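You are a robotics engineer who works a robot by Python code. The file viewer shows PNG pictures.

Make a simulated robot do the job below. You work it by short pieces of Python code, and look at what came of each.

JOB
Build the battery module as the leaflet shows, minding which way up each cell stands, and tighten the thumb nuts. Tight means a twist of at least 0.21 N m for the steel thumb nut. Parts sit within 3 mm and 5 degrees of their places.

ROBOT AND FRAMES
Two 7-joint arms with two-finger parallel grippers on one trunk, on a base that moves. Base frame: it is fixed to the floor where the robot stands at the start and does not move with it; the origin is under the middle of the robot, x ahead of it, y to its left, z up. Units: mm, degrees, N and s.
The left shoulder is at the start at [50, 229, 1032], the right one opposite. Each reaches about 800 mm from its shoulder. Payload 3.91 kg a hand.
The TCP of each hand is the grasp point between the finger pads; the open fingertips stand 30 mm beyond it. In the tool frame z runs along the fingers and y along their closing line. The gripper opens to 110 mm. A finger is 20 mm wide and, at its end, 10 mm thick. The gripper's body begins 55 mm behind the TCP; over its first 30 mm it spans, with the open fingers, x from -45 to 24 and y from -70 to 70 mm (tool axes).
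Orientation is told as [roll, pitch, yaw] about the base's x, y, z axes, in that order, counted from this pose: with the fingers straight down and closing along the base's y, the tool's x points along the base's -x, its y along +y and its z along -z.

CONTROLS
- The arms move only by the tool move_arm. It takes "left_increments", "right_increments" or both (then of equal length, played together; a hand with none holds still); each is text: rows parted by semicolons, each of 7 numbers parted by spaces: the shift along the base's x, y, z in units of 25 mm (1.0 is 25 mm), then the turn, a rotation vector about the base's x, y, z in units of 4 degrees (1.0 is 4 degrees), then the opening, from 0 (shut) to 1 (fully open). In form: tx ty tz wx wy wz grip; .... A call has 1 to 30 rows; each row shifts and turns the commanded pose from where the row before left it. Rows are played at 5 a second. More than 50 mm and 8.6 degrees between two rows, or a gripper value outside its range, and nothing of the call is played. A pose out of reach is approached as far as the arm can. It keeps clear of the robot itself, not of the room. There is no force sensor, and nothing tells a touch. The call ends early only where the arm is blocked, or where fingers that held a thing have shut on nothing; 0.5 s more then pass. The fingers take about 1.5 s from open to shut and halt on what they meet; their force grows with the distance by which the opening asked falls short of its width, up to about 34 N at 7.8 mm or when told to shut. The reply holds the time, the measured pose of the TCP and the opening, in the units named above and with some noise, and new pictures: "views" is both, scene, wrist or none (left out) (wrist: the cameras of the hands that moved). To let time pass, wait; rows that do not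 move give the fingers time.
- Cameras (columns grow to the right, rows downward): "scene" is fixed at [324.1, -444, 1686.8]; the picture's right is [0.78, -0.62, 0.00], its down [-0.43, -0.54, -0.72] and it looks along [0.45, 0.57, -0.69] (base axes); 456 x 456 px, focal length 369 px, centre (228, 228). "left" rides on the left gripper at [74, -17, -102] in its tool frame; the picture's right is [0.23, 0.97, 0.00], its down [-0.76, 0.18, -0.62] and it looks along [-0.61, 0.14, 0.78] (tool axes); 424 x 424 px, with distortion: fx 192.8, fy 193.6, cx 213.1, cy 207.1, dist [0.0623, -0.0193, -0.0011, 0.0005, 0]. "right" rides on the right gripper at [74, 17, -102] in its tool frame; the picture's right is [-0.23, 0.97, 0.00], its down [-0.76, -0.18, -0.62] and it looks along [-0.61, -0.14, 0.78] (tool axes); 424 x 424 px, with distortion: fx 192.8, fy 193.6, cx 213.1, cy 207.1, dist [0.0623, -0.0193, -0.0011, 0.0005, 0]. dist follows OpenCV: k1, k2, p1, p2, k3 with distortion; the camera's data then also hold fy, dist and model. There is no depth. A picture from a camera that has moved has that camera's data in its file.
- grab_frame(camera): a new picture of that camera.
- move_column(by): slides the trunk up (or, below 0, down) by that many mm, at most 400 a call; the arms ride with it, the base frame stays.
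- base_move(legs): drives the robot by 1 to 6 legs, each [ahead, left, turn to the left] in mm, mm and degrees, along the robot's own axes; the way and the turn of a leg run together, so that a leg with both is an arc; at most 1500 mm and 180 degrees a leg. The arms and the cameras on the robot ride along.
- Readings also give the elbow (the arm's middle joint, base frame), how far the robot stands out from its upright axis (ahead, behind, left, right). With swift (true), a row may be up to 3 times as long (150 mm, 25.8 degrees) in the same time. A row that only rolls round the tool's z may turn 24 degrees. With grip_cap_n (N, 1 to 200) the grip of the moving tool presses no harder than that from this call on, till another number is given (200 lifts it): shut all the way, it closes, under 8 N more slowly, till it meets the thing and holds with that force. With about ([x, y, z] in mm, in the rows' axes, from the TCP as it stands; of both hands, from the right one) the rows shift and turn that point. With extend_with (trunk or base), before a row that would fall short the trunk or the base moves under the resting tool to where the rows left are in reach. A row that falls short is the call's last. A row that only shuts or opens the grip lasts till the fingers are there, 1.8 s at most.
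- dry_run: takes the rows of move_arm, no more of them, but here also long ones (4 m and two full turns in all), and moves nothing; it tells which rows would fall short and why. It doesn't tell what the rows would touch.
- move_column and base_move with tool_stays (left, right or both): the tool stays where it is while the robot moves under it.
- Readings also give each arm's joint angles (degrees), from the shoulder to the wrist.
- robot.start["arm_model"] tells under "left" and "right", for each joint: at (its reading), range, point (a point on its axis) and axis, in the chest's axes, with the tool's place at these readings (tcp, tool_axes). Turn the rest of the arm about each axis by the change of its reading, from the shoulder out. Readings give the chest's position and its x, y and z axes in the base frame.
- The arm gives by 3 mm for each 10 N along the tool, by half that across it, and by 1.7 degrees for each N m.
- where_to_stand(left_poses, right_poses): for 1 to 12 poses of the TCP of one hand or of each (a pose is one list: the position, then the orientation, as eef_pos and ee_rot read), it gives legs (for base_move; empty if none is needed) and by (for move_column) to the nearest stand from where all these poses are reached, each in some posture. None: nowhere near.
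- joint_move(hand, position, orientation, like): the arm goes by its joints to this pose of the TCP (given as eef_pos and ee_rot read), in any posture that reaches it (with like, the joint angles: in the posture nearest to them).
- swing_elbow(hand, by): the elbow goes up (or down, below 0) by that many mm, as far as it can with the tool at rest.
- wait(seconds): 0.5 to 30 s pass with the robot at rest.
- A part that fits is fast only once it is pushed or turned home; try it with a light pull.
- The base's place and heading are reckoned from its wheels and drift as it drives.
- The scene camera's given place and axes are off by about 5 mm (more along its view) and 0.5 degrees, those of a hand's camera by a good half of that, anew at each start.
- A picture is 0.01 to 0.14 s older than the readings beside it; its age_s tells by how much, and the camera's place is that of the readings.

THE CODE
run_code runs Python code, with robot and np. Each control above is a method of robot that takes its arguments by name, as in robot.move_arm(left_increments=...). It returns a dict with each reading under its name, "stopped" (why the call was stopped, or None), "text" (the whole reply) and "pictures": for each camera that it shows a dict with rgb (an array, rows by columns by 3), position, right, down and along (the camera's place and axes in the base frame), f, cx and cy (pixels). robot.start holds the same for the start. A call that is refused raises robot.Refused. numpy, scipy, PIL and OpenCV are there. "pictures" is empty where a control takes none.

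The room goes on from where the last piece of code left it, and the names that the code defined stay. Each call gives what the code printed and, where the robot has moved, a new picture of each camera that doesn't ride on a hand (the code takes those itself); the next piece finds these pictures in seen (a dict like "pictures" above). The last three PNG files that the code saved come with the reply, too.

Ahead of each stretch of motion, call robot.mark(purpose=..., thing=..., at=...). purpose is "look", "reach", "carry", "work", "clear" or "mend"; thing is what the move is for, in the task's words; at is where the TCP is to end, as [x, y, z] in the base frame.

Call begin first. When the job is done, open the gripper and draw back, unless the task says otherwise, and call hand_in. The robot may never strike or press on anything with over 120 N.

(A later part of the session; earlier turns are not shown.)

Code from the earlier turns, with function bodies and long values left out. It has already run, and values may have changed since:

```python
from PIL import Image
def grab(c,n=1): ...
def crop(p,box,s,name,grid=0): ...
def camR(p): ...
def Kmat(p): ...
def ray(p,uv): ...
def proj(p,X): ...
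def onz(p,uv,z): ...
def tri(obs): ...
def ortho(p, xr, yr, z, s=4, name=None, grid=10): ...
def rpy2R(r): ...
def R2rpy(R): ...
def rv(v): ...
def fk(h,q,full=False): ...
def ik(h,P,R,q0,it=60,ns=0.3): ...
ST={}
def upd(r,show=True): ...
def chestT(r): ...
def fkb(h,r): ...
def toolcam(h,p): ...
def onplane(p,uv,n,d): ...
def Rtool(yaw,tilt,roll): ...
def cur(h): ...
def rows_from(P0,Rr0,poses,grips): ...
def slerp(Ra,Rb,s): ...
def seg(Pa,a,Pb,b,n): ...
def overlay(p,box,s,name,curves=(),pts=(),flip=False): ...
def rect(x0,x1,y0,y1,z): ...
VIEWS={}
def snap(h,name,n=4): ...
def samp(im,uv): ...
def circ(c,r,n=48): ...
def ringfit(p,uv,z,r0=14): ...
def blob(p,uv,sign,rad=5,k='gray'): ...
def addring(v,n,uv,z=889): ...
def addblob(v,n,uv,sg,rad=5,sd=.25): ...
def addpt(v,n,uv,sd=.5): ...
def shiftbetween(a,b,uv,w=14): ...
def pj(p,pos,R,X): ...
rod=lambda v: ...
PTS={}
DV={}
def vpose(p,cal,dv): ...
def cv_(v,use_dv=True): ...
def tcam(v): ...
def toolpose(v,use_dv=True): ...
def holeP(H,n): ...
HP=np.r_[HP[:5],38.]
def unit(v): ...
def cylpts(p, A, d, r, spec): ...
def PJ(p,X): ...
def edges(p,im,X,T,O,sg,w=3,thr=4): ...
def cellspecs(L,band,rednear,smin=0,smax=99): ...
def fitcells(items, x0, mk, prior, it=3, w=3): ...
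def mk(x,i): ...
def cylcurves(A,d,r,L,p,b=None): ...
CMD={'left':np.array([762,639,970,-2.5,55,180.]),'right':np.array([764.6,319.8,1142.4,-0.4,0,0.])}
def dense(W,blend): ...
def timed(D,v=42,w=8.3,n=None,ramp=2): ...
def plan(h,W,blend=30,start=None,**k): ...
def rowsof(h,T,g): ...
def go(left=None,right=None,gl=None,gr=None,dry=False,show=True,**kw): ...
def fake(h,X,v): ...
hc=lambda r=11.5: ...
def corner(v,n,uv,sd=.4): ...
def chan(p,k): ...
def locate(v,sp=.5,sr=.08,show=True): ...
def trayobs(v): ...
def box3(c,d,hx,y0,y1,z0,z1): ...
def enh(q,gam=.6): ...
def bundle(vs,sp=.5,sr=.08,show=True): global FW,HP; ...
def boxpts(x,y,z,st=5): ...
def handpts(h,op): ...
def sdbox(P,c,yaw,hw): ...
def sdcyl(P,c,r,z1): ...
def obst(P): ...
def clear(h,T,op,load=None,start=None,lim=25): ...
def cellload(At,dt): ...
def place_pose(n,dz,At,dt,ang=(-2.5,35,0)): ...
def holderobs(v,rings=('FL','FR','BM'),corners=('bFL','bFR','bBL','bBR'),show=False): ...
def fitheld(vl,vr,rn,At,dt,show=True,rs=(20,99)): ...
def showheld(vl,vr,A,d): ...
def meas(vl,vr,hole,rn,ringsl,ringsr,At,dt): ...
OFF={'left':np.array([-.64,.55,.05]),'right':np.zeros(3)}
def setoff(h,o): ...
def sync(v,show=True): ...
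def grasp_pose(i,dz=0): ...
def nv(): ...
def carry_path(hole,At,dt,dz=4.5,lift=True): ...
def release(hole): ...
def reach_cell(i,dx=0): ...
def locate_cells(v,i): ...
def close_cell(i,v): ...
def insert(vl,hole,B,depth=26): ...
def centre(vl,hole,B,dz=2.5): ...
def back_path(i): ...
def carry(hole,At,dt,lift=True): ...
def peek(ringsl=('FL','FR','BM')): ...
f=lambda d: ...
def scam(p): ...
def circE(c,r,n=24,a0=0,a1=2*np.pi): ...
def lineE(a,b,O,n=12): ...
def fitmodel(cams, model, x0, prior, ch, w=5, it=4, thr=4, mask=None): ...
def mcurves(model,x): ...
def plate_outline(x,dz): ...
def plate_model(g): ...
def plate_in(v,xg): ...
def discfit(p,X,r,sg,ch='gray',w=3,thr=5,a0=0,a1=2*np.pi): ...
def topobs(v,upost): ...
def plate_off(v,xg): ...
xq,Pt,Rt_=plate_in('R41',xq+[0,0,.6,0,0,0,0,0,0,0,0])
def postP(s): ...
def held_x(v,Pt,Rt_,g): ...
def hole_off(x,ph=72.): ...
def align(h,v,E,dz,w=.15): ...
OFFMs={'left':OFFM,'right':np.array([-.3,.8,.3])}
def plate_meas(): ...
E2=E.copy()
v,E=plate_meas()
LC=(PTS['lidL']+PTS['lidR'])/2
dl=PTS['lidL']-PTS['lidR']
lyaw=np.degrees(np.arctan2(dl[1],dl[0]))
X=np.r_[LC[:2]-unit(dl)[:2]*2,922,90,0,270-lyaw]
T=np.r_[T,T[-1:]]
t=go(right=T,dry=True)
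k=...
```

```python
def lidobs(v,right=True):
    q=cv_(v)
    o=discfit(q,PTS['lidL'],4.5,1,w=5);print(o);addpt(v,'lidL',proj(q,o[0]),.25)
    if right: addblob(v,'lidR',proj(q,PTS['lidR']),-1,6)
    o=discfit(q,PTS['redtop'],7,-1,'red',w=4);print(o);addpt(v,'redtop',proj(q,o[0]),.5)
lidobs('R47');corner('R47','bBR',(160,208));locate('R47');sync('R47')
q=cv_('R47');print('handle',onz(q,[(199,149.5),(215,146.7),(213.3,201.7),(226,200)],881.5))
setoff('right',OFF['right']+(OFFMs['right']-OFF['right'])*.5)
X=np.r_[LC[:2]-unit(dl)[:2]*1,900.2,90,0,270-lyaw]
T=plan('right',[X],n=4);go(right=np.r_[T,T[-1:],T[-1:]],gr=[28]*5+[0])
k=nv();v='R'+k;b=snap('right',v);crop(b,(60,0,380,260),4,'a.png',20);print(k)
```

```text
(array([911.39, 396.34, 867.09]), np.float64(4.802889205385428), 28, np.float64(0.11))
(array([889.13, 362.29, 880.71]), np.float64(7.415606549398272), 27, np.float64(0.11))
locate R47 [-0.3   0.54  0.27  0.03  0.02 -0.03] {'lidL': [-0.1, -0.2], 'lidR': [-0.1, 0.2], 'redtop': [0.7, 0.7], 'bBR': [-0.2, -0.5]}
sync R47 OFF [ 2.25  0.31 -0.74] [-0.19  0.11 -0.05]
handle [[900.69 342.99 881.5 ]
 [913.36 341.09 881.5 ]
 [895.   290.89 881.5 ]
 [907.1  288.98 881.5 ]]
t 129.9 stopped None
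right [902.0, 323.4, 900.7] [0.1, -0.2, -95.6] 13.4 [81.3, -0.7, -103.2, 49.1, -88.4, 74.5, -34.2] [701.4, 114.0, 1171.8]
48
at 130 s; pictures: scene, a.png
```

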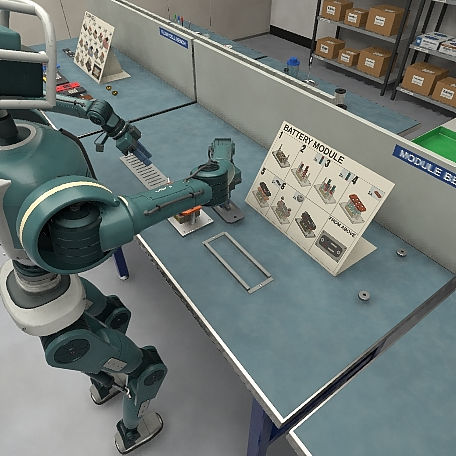

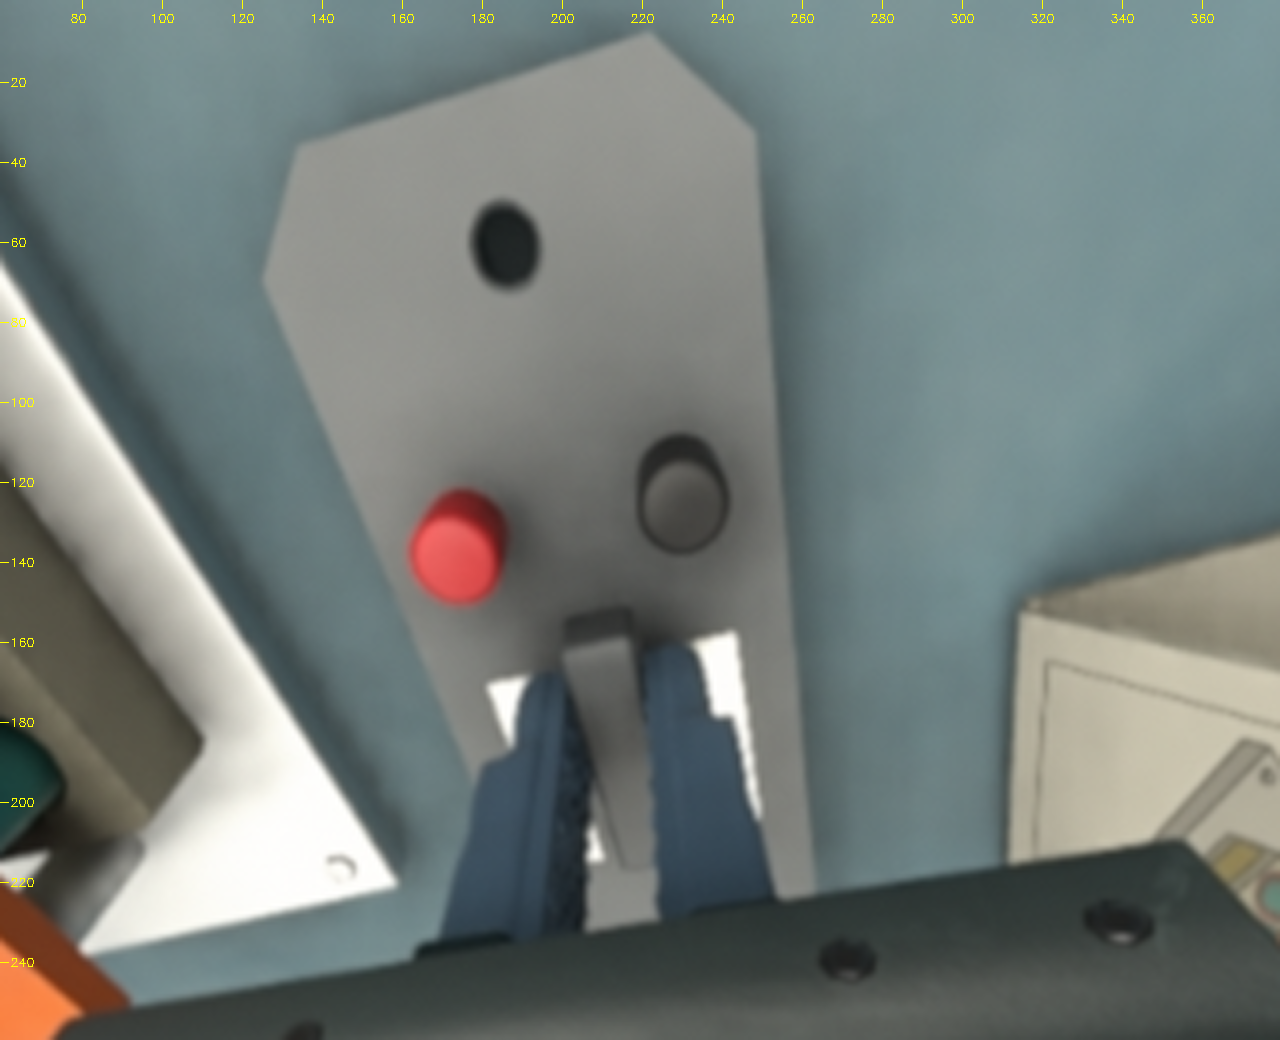

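```python
def lid_model(g):
    rs,hw,hl=g;o=[(circE([72,0,0],rs,24),1)]
    o.append((lineE([-45,-hw,0],[68,-hw,0],[0,-1,0],29),-1));o.append((lineE([15,hw,0],[68,hw,0],[0,1,0],20),-1));o.append((lineE([hl,-20,0],[hl,20,0],[1,0,0],14),-1))
    o.append((circE([36,19,14],7,16,np.pi/2,1.5*np.pi),-1))
    return o
corner('R48','bBR',(159,221));locate('R48')
xg=np.r_[LC,lyaw,0,0,4.8,36.3,85.1]
for vv in('R47','R48'):
    xl,e,n=fitmodel([cv_(vv)],lid_model,xg,lambda x:(x-xg)/[3,3,.7,2,.2,.2,.3,.3,.3],'R',w=5,thr=2);print(xl,e,n)
P,R=toolpose('R48');Lt=R.T@(xl[:3]-P);LR=R.T@rod([xl[4],xl[5],0])@rod([0,0,xl[3]]);print(Lt,LR*100)
overlay(cv_('R48'),(100,0,300,240),4,'b.png',mcurves(lid_model,xl))
sync('R48');setoff('right',OFFMs['right'])
ang=[90,0,180-HP[3]];X=np.r_[np.r_[HP[:2],980]-Rtool(*ang)@Lt,ang]
T=plan('right',[np.r_[CMD['right'][:2]-[12,-6],X[2]+12,CMD['right'][3:]],X+[0,0,12,0,0,0],X],blend=[40,10],v=30);T=np.r_[T,T[-1:],T[-1:]]
pl=boxpts((-85,85),(-36,36),(Lt[2],Lt[2]+15),5)
t=go(right=T,dry=True);c_=clear('right',T,14,pl);print(len(T),c_,t)
if t.startswith('every') and all(v[0]>3 or v[1]<1 for v in c_.values()):
    robot.mark(purpose='carry',thing='lid',at=[X[0],X[1],975])
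    go(right=T)
    k=nv();a=snap('left','L'+k);b=snap('right','R'+k);print(k);DV['L'+k]=DV['L42']
    overlay(cv_('L'+k),(0,100,200,220),6,'c.png',flip=True);crop(b,(60,0,380,280),4,'a.png',20)
```

```text
locate R48 [-1.31  0.2   0.41 -0.01  0.08 -0.05] {'bBR': [-0.7, 0.2]}
[904.08 325.31 866.84  84.52  -0.04  -0.14   4.82  36.28  85.1 ] 0.07 93
[903.38 325.42 866.82  83.98  -0.04  -0.57   4.81  36.16  85.1 ] 0.083 98
[ 1.21 -0.22 32.91] [[100.     0.74  -0.47]
 [  0.74 -99.99  -0.94]
 [ -0.48   0.94 -99.99]]
sync R48 OFF [ 0.43  0.44 -0.68] [-0.26 -0.01 -0.14]
13 {('fing', 'bench'): (16.7, 0.0), ('load', 'bench'): (-1.2, 0.0), ('load', 'post-1'): (4.0, 11.0), ('load', 'post1'): (4.0, 11.0)} every row is in reach
t 132.6 stopped None
right [776.9, 393.2, 1012.7] [0.1, 0.0, -92.7] 13.3 [95.1, 1.3, -99.3, 82.7, -83.7, 81.6, -7.2] [708.2, 104.2, 1241.9]
49
at 133 s; pictures: scene, b.png, c.png, a.png
```

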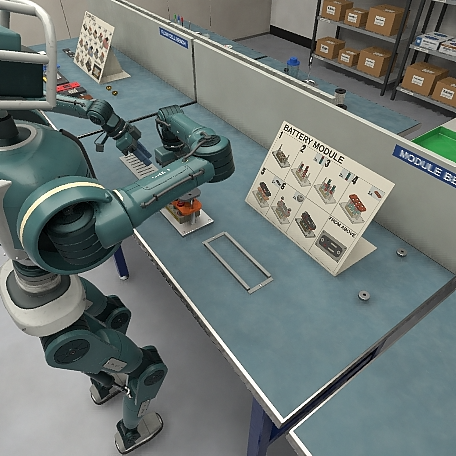

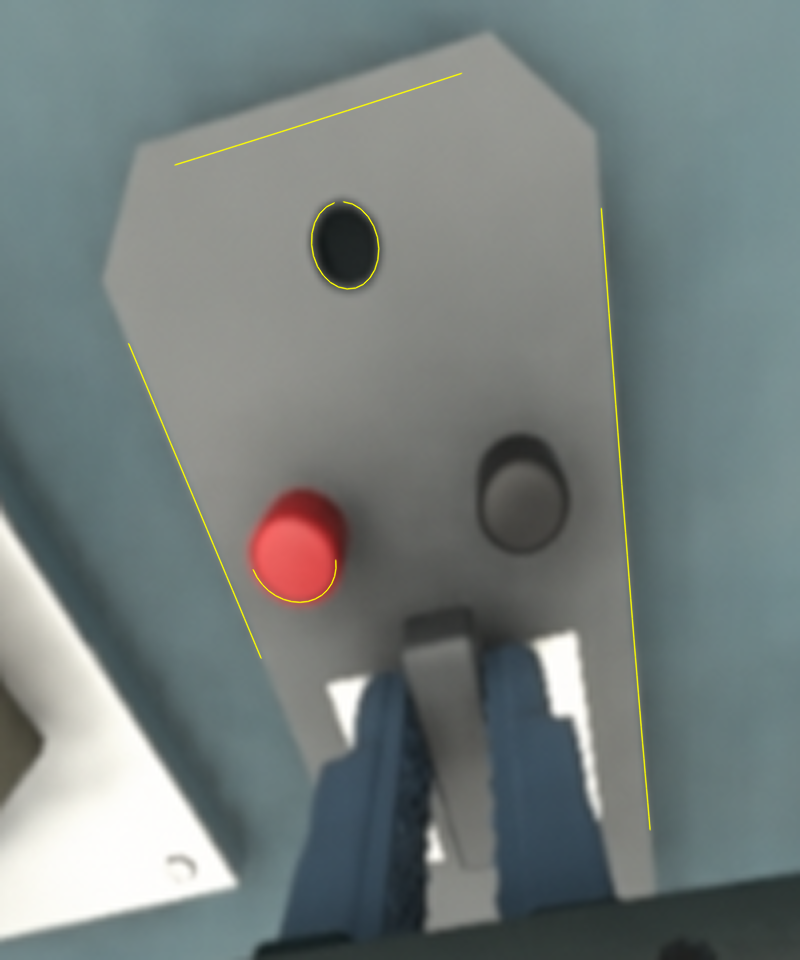

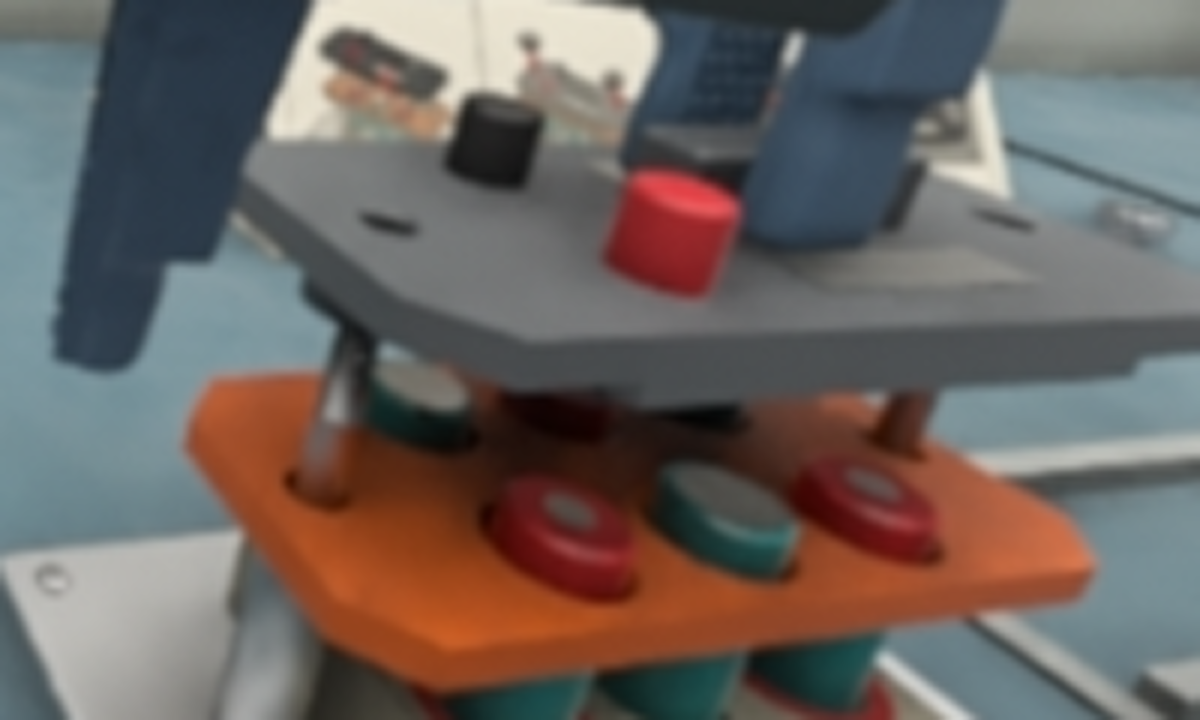

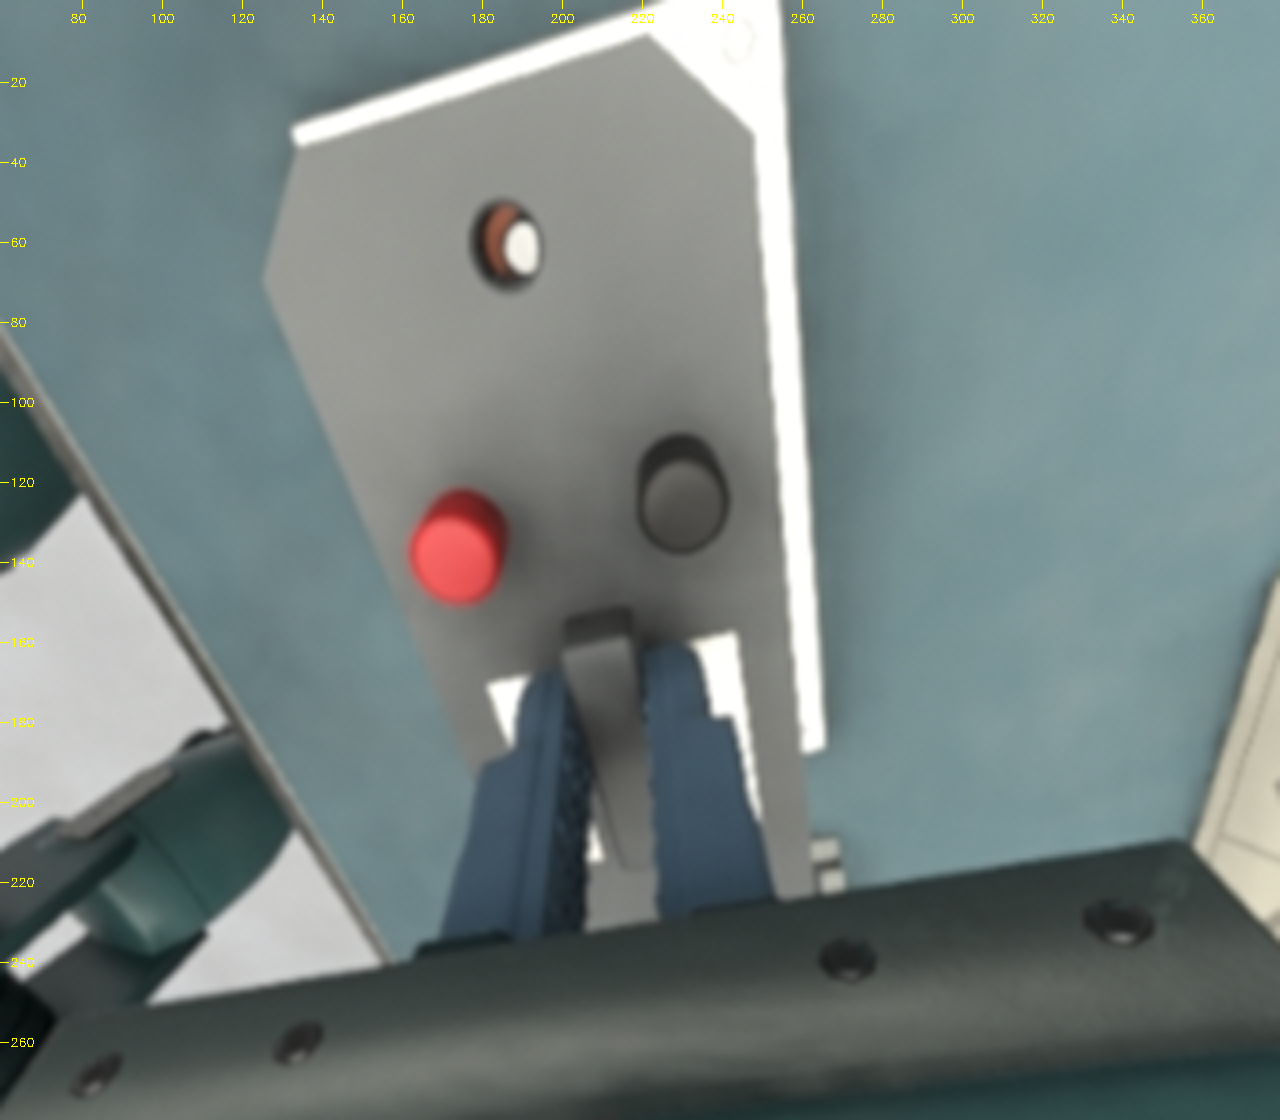

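```python
xl[8]=89.
def lid_meas(k=None):
    if k is None:
        k=nv();snap('right','R'+k);snap('left','L'+k)
    v='R'+k;q=cv_(v)
    for n in('bFL','bBR'): corner(v,n,proj(q,PTS[n]))
    locate(v,show=False);q=cv_(v)
    u=blob(VIEWS[v],proj(q,PTS['postL']),1,9);o=discfit(q,onz(q,u,PTS['postL'][2]),3.0,-1);print('post',o);addpt(v,'postL',proj(q,o[0]),.3);locate(v)
    xw=held_x(v,Lt,LR,xl[6:]);E=hole_off(xw)
    overlay(cv_(v),(160,35,215,90),12,'a.png',mcurves(lid_model,xw)+[(circ(PTS['postL'],2.95),1)])
    for n in('bFL','bBL','tBR'): corner('L'+k,n,proj(cv_('L'+k),PTS[n]))
    locate('L'+k,show=False);R=rod([xw[4],xw[5],0])@rod([0,0,xw[3]])
    overlay(cv_('L'+k),(0,100,200,220),6,'b.png',[plate_outline(np.r_[xw[:6],0,0,36.2,89],0)]+[(circ(xw[:3]+R@[s*72,0,0],4.8),1) for s in(1,-1)],flip=True)
    return v,E
v,E=lid_meas(k)
```

```text
post (array([781.53, 466.39, 961.37]), np.float64(2.916716136825528), 28, np.float64(0.21))
locate R49 [-0.47  1.37  0.22  0.13  0.   -0.03] {'bFL': [0.1, -0.8], 'bBR': [0.2, 0.0], 'postL': [-0.2, 0.1]}
x [776.95 395.44 979.87  86.93   0.23  -0.41] hole-post L [-0.17  1.16 18.82] R [-1.1   0.98 18.17]
at 133 s; pictures: a.png, b.png
```

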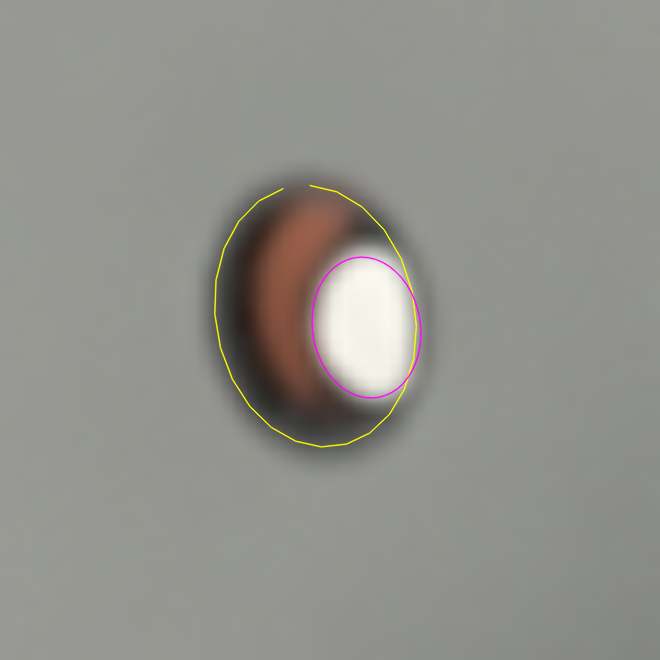

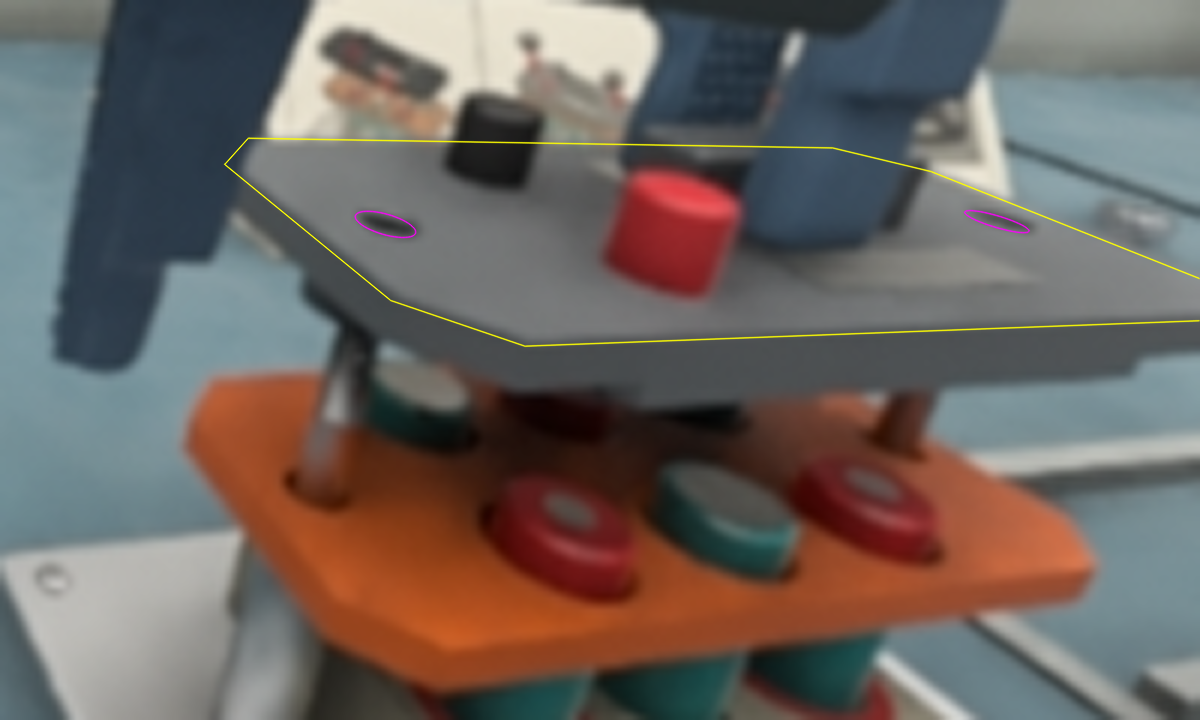

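```python
X=align('right',v,E+[[0,-.15,0],[-.2,-.15,0]],-6)
go(right=[(X+CMD['right'])/2,X]);v,E=lid_meas()
```

```text
sync R49 OFF [-0.86  1.64  0.17] [-0.01  0.14 -0.06]
dyaw 0.4512578381448775
t 133.3 stopped None
right [778.3, 392.1, 1007.8] [0.0, -0.1, -91.9] 13.3 [94.6, 1.4, -99.7, 82.5, -84.2, 81.1, -8.0] [707.2, 103.8, 1242.8]
post (array([781.3 , 466.69, 961.37]), np.float64(3.1786962539403825), 28, np.float64(0.03))
locate R50 [ 0.58 -0.6  -0.12  0.02 -0.09  0.08] {'bFL': [0.0, -0.2], 'bBR': [1.8, -1.2], 'postL': [-0.0, 0.3]}
x [778.35 394.48 974.23  87.68   0.19  -0.58] hole-post L [ 0.29  0.25 13.13] R [ 1.23 -0.03 12.59]
at 133 s; pictures: scene, a.png, b.png
```

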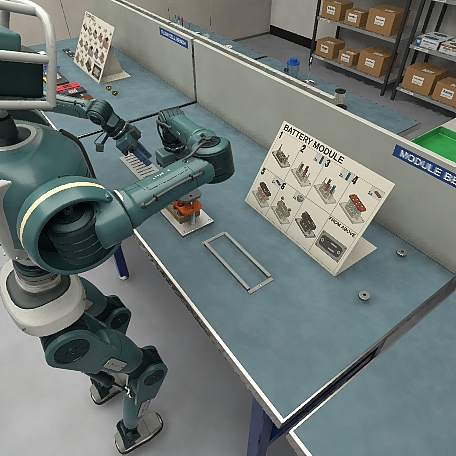

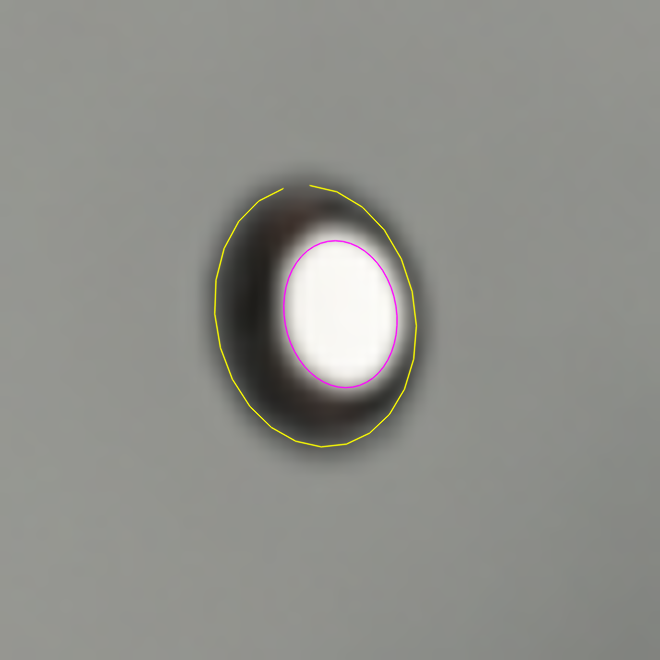

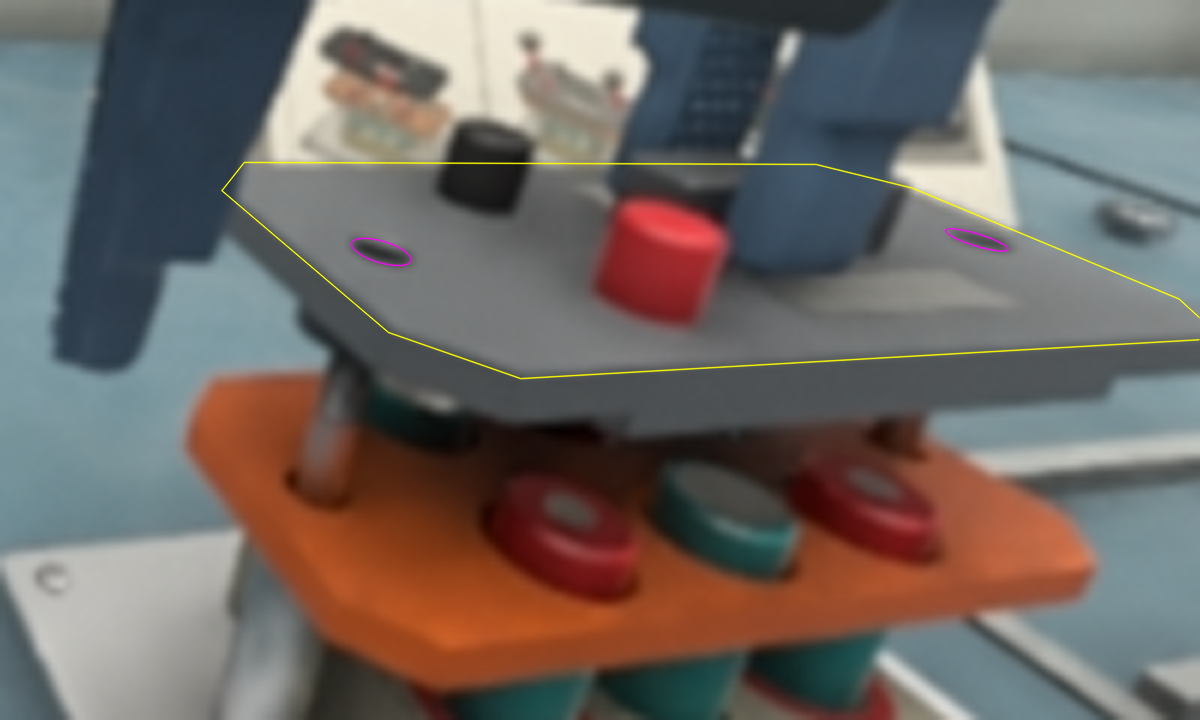

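```python
E2=E.copy();E2[1,0]-=.3
X=align('right',v,E2,0)
go(right=[X+[0,0,-z,0,0,0] for z in(1,3,5,7.5,11,15,17)])
v,E=lid_meas()
```

```text
sync R50 OFF [-0.2   1.53  0.59] [-0.06 -0.03  0.24]
dyaw -0.2547160999390493
t 135.0 stopped None
right [777.9, 392.3, 990.0] [0.1, -0.1, -91.9] 13.3 [92.9, 1.3, -101.0, 82.4, -85.7, 79.6, -7.9] [707.9, 102.2, 1233.9]
post (array([781.4 , 466.16, 961.37]), np.float64(3.212671723623342), 28, np.float64(0.06))
locate R51 [-1.03  0.94  0.26  0.09  0.05 -0.  ] {'bFL': [-0.2, -0.2], 'bBR': [0.2, -0.1], 'postL': [-0.2, 0.1]}
x [777.56 393.93 956.1   87.53   0.21  -0.55] hole-post L [-0.3  -0.31 -4.97] R [ 0.25 -0.56 -5.57]
at 135 s; pictures: scene, a.png, b.png
```

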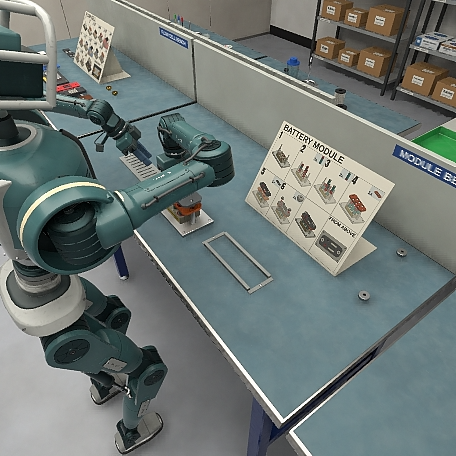

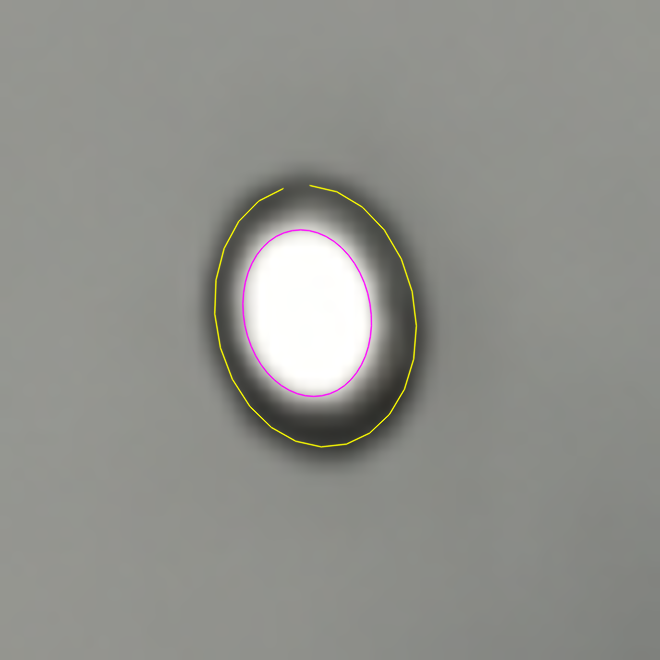

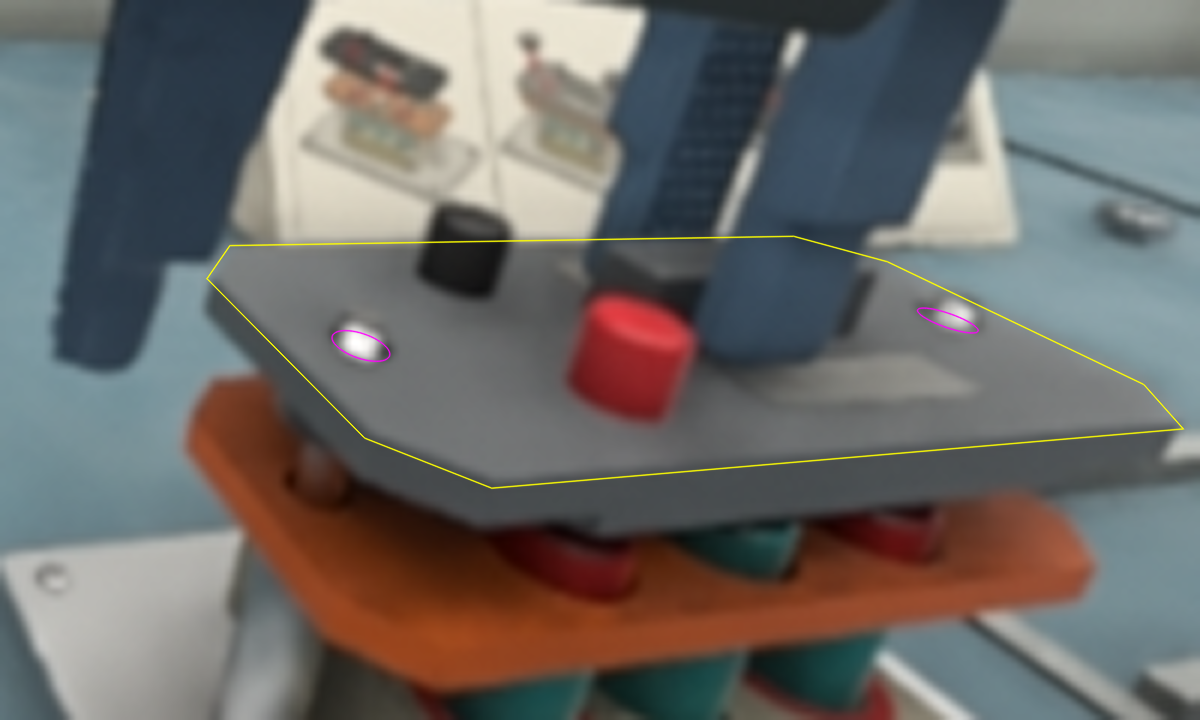

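```python
sync(v);X=CMD['right']+[0,.35,0,0,0,.1];setoff('right',OFF['right']+(OFFMs['right']-OFF['right'])*[.2,.2,.6])
go(right=[X+[0,0,-z,0,0,0] for z in(3,8,12,14.5,16)])
v,E=lid_meas();print(toolpose(v)[0],CMD['right'])
```

```text
sync R51 OFF [-0.37  1.02 -0.66] [-0.04 -0.    0.34]
t 136.3 stopped None
right [775.9, 392.6, 974.0] [0.1, -0.2, -92.5] 13.3 [91.5, 0.9, -102.1, 81.9, -86.9, 78.4, -7.4] [705.2, 105.0, 1223.9]
post (array([780.99, 466.22, 961.37]), np.float64(3.1177179712150913), 28, np.float64(0.06))
locate R52 [ 0.16  0.57  0.26  0.05 -0.02 -0.02] {'bFL': [-0.1, -0.3], 'bBR': [0.1, 0.2], 'postL': [-0.0, 0.0]}
x [777.26 393.94 940.83  87.15   0.1   -0.58] hole-post L [ -0.13  -0.33 -20.38] R [ -0.53  -0.54 -20.71]
[777.4  392.8  973.74] [777.73 393.09 973.01  90.     0.   182.49]
at 136 s; pictures: scene, a.png, b.png
```

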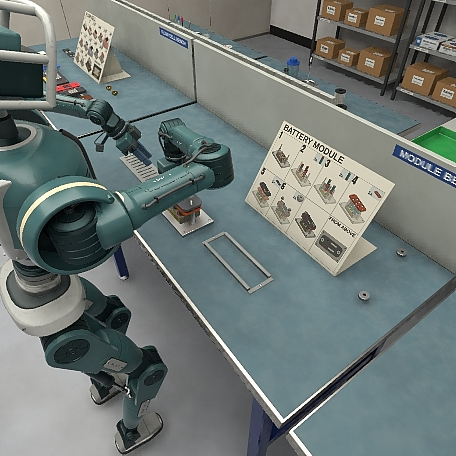

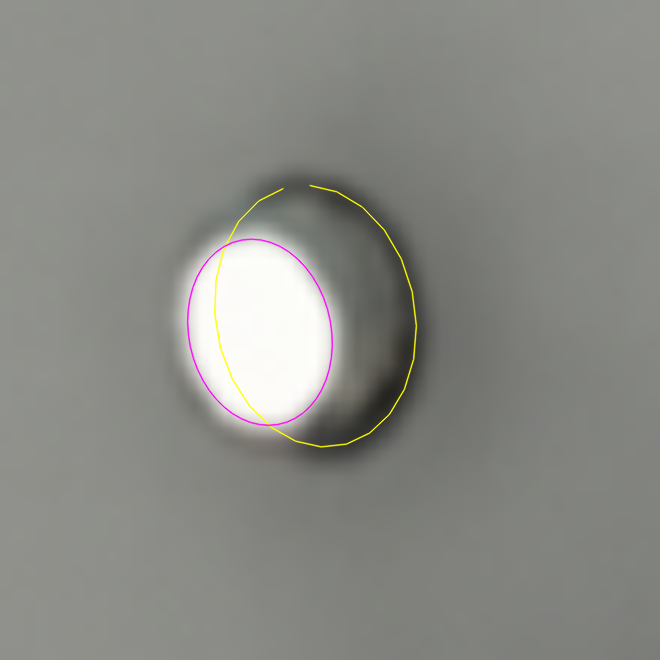

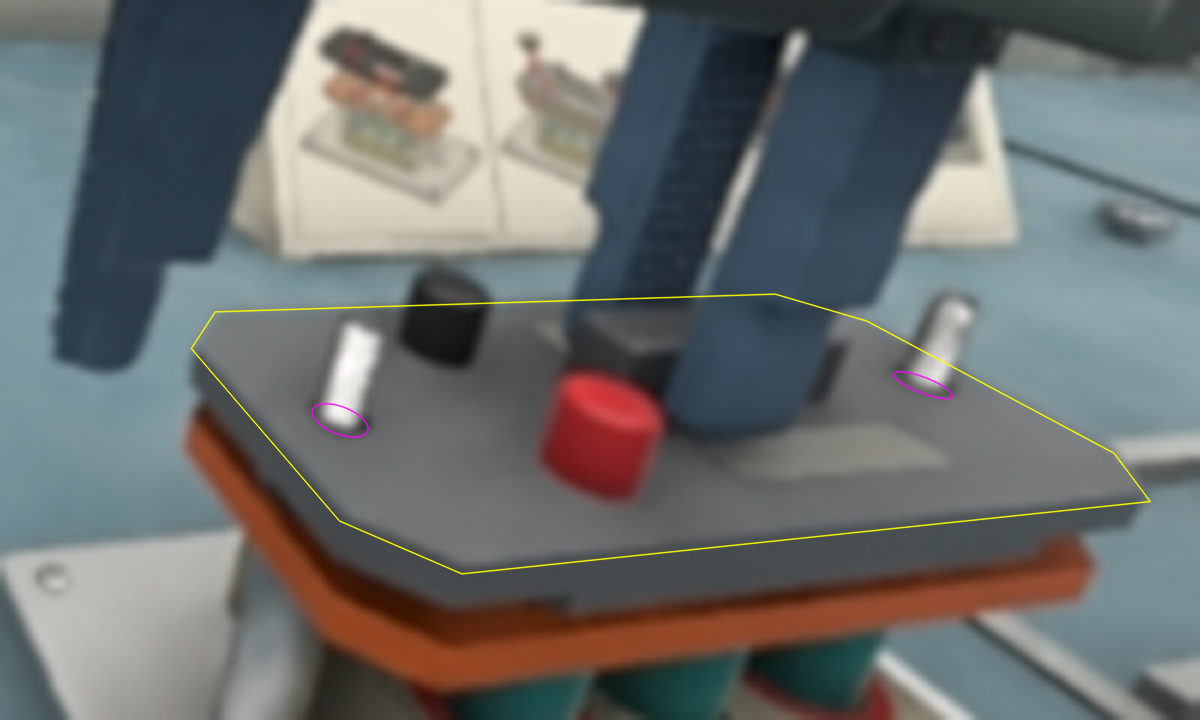

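```python
robot.mark(purpose='clear',thing='lid',at=(CMD['right'][:3]+[0,0,45]).tolist())
go(right=[CMD['right']],gr=26)
k=nv();snap('left','L'+k);DV['L'+k]=DV['L52'];snap('right','R'+k);DV['R'+k]=DV['R52']
xw=held_x('R52',Lt,LR,xl[6:]);XLID=xw
overlay(cv_('L'+k),(0,100,200,220),6,'b.png',[plate_outline(np.r_[xw[:6],0,0,36.2,89],0)],flip=True)
def ikw(h,X,stand,q0,ns=.1):
    Rb=rod([0,0,stand[3]]);q,e,m,el=ik(h,Rb.T@(np.array(X[:3])-stand[:3]),Rb.T@Rtool(*X[3:]),q0,ns=ns);return np.round(q),round(e,1),round(m),np.round(Rb@el+stand[:3])
qr=ST['right_joint angles']
for st in[(385,190,1221,0),(370,200,1221,10),(365,190,1221,15)]:
    print(st)
    for X in([972,-204,887,-90,0,0],[774,322,1005,-90,0,0],[774,322,975,-90,0,0],[781,466,990,-90,0,0]): print('  ',X,ikw('right',X,st,qr))
for st in[(360,-30,1221,25),(375,-50,1221,25),(380,-50,1221,30)]:
    print(st)
    for X in([1172,-181,887,15,45,0],[1175,-181,887,15,35,0],[1172,-181,887,15,45,180]): print('  ',X,ikw('right',X,st,[70,20,-90,40,-80,30,-100 if X[5]==0 else 80]))
    print('  left',ikw('left',CMD['left'],st,ST['left_joint angles']))
S3=scam(grab('scene',3))
cs=[(circ([349,324,z],r),i) for i,(z,r) in enumerate(((850,130),(750,150),(1050,140)))]
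overlay(S3,(0,100,260,456),3,'a.png',cs)
crop(VIEWS['L11'],(0,130,160,250),8,'c.png');Image.open('c.png').rotate(180).save('c.png')
```

```text
t 136.9 stopped None
right [775.9, 392.6, 974.0] [0.1, -0.2, -92.5] 26.5 [91.5, 0.9, -102.2, 81.9, -86.9, 78.4, -7.3] [706.0, 109.0, 1227.2]
(385, 190, 1221, 0)
   [972, -204, 887, -90, 0, 0] (array([ 76.,  38., -94.,  44., -89.,  74., -84.]), np.float64(0.0), 41, array([ 683., -216., 1160.]))
   [774, 322, 1005, -90, 0, 0] (array([ 94.,  -9., -99.,  79., -84.,  81.,  -3.]), np.float64(0.0), 14, array([ 738.,   27., 1239.]))
   [774, 322, 975, -90, 0, 0] (array([  90.,   -9., -100.,   78.,  -88.,   80.,   -3.]), np.float64(0.0), 14, array([ 738.,   28., 1215.]))
   [781, 466, 990, -90, 0, 0] (array([ 84., -23., -92.,  41., -94.,  87., -13.]), np.float64(201.9), 0, array([ 711.,  100., 1194.]))
(370, 200, 1221, 10)
   [972, -204, 887, -90, 0, 0] (array([ 75.,  55., -93.,  53., -87.,  72., -82.]), np.float64(0.0), 43, array([ 686., -222., 1168.]))
   [774, 322, 1005, -90, 0, 0] (array([  95.,    6., -101.,   89.,  -85.,   80.,    2.]), np.float64(0.0), 29, array([ 766.,   26., 1245.]))
   [774, 322, 975, -90, 0, 0] (array([  91.,    5., -101.,   88.,  -89.,   79.,    2.]), np.float64(0.0), 28, array([ 767.,   27., 1223.]))
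   [781, 466, 990, -90, 0, 0] (array([ 87., -23., -95.,  43., -89.,  85., -12.]), np.float64(29.5), 0, array([ 708.,  169., 1204.]))
(365, 190, 1221, 15)
   [972, -204, 887, -90, 0, 0] (array([ 73.,  63., -93.,  58., -87.,  71., -80.]), np.float64(0.0), 44, array([ 689., -236., 1174.]))
   [774, 322, 1005, -90, 0, 0] (array([  95.,   10., -101.,   91.,  -85.,   80.,    5.]), np.float64(0.0), 33, array([ 779.,   26., 1246.]))
   [774, 322, 975, -90, 0, 0] (array([  91.,   10., -102.,   90.,  -89.,   79.,    5.]), np.float64(0.0), 33, array([ 780.,   27., 1223.]))
   [781, 466, 990, -90, 0, 0] (array([ 88., -20., -97.,  47., -87.,  84.,  -9.]), np.float64(0.0), 3, array([ 716.,  174., 1208.]))
(360, -30, 1221, 25)
   [1172, -181, 887, 15, 45, 0] (array([  73.,   46., -102.,   47., -102.,   21., -153.]), np.float64(0.0), 19, array([ 788., -314., 1149.]))
   [1175, -181, 887, 15, 35, 0] (array([  71.,   40.,  -89.,   34.,  -93.,   36., -172.]), np.float64(9.8), 0, array([ 794., -282., 1138.]))
   [1172, -181, 887, 15, 45, 180] (array([  69.,   46.,  -92.,   47., -108.,   24.,   25.]), np.float64(0.0), 45, array([ 784., -317., 1137.]))
  left (array([ 70.,  52., -63.,  60., 100., -73., -54.]), np.float64(0.0), 42, array([ 387.,  493., 1159.]))
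(375, -50, 1221, 25)
   [1172, -181, 887, 15, 45, 0] (array([  75.,   47., -105.,   54., -115.,   22., -138.]), np.float64(0.0), 34, array([ 803., -339., 1156.]))
   [1175, -181, 887, 15, 35, 0] (array([  73.,   42.,  -95.,   43.,  -98.,   35., -162.]), np.float64(0.0), 10, array([ 808., -315., 1147.]))
   [1172, -181, 887, 15, 45, 180] (array([  69.,   48.,  -93.,   54., -118.,   26.,   38.]), np.float64(0.0), 46, array([ 797., -343., 1140.]))
  left (array([ 70.,  53., -62.,  57., 101., -74., -58.]), np.float64(0.0), 41, array([ 396.,  475., 1161.]))
(380, -50, 1221, 30)
   [1172, -181, 887, 15, 45, 0] (array([  72.,   57., -102.,   62., -124.,   23., -130.]), np.float64(0.0), 40, array([ 814., -353., 1161.]))
   [1175, -181, 887, 15, 35, 0] (array([  73.,   53.,  -97.,   54., -102.,   34., -154.]), np.float64(0.0), 18, array([ 822., -333., 1159.]))
   [1172, -181, 887, 15, 45, 180] (array([  67.,   58.,  -92.,   62., -125.,   26.,   46.]), np.float64(0.0), 39, array([ 809., -357., 1148.]))
  left (array([ 73.,  44., -63.,  51.,  99., -76., -60.]), np.float64(0.0), 39, array([ 402.,  463., 1159.]))
at 137 s; pictures: scene, b.png, a.png, c.png
```

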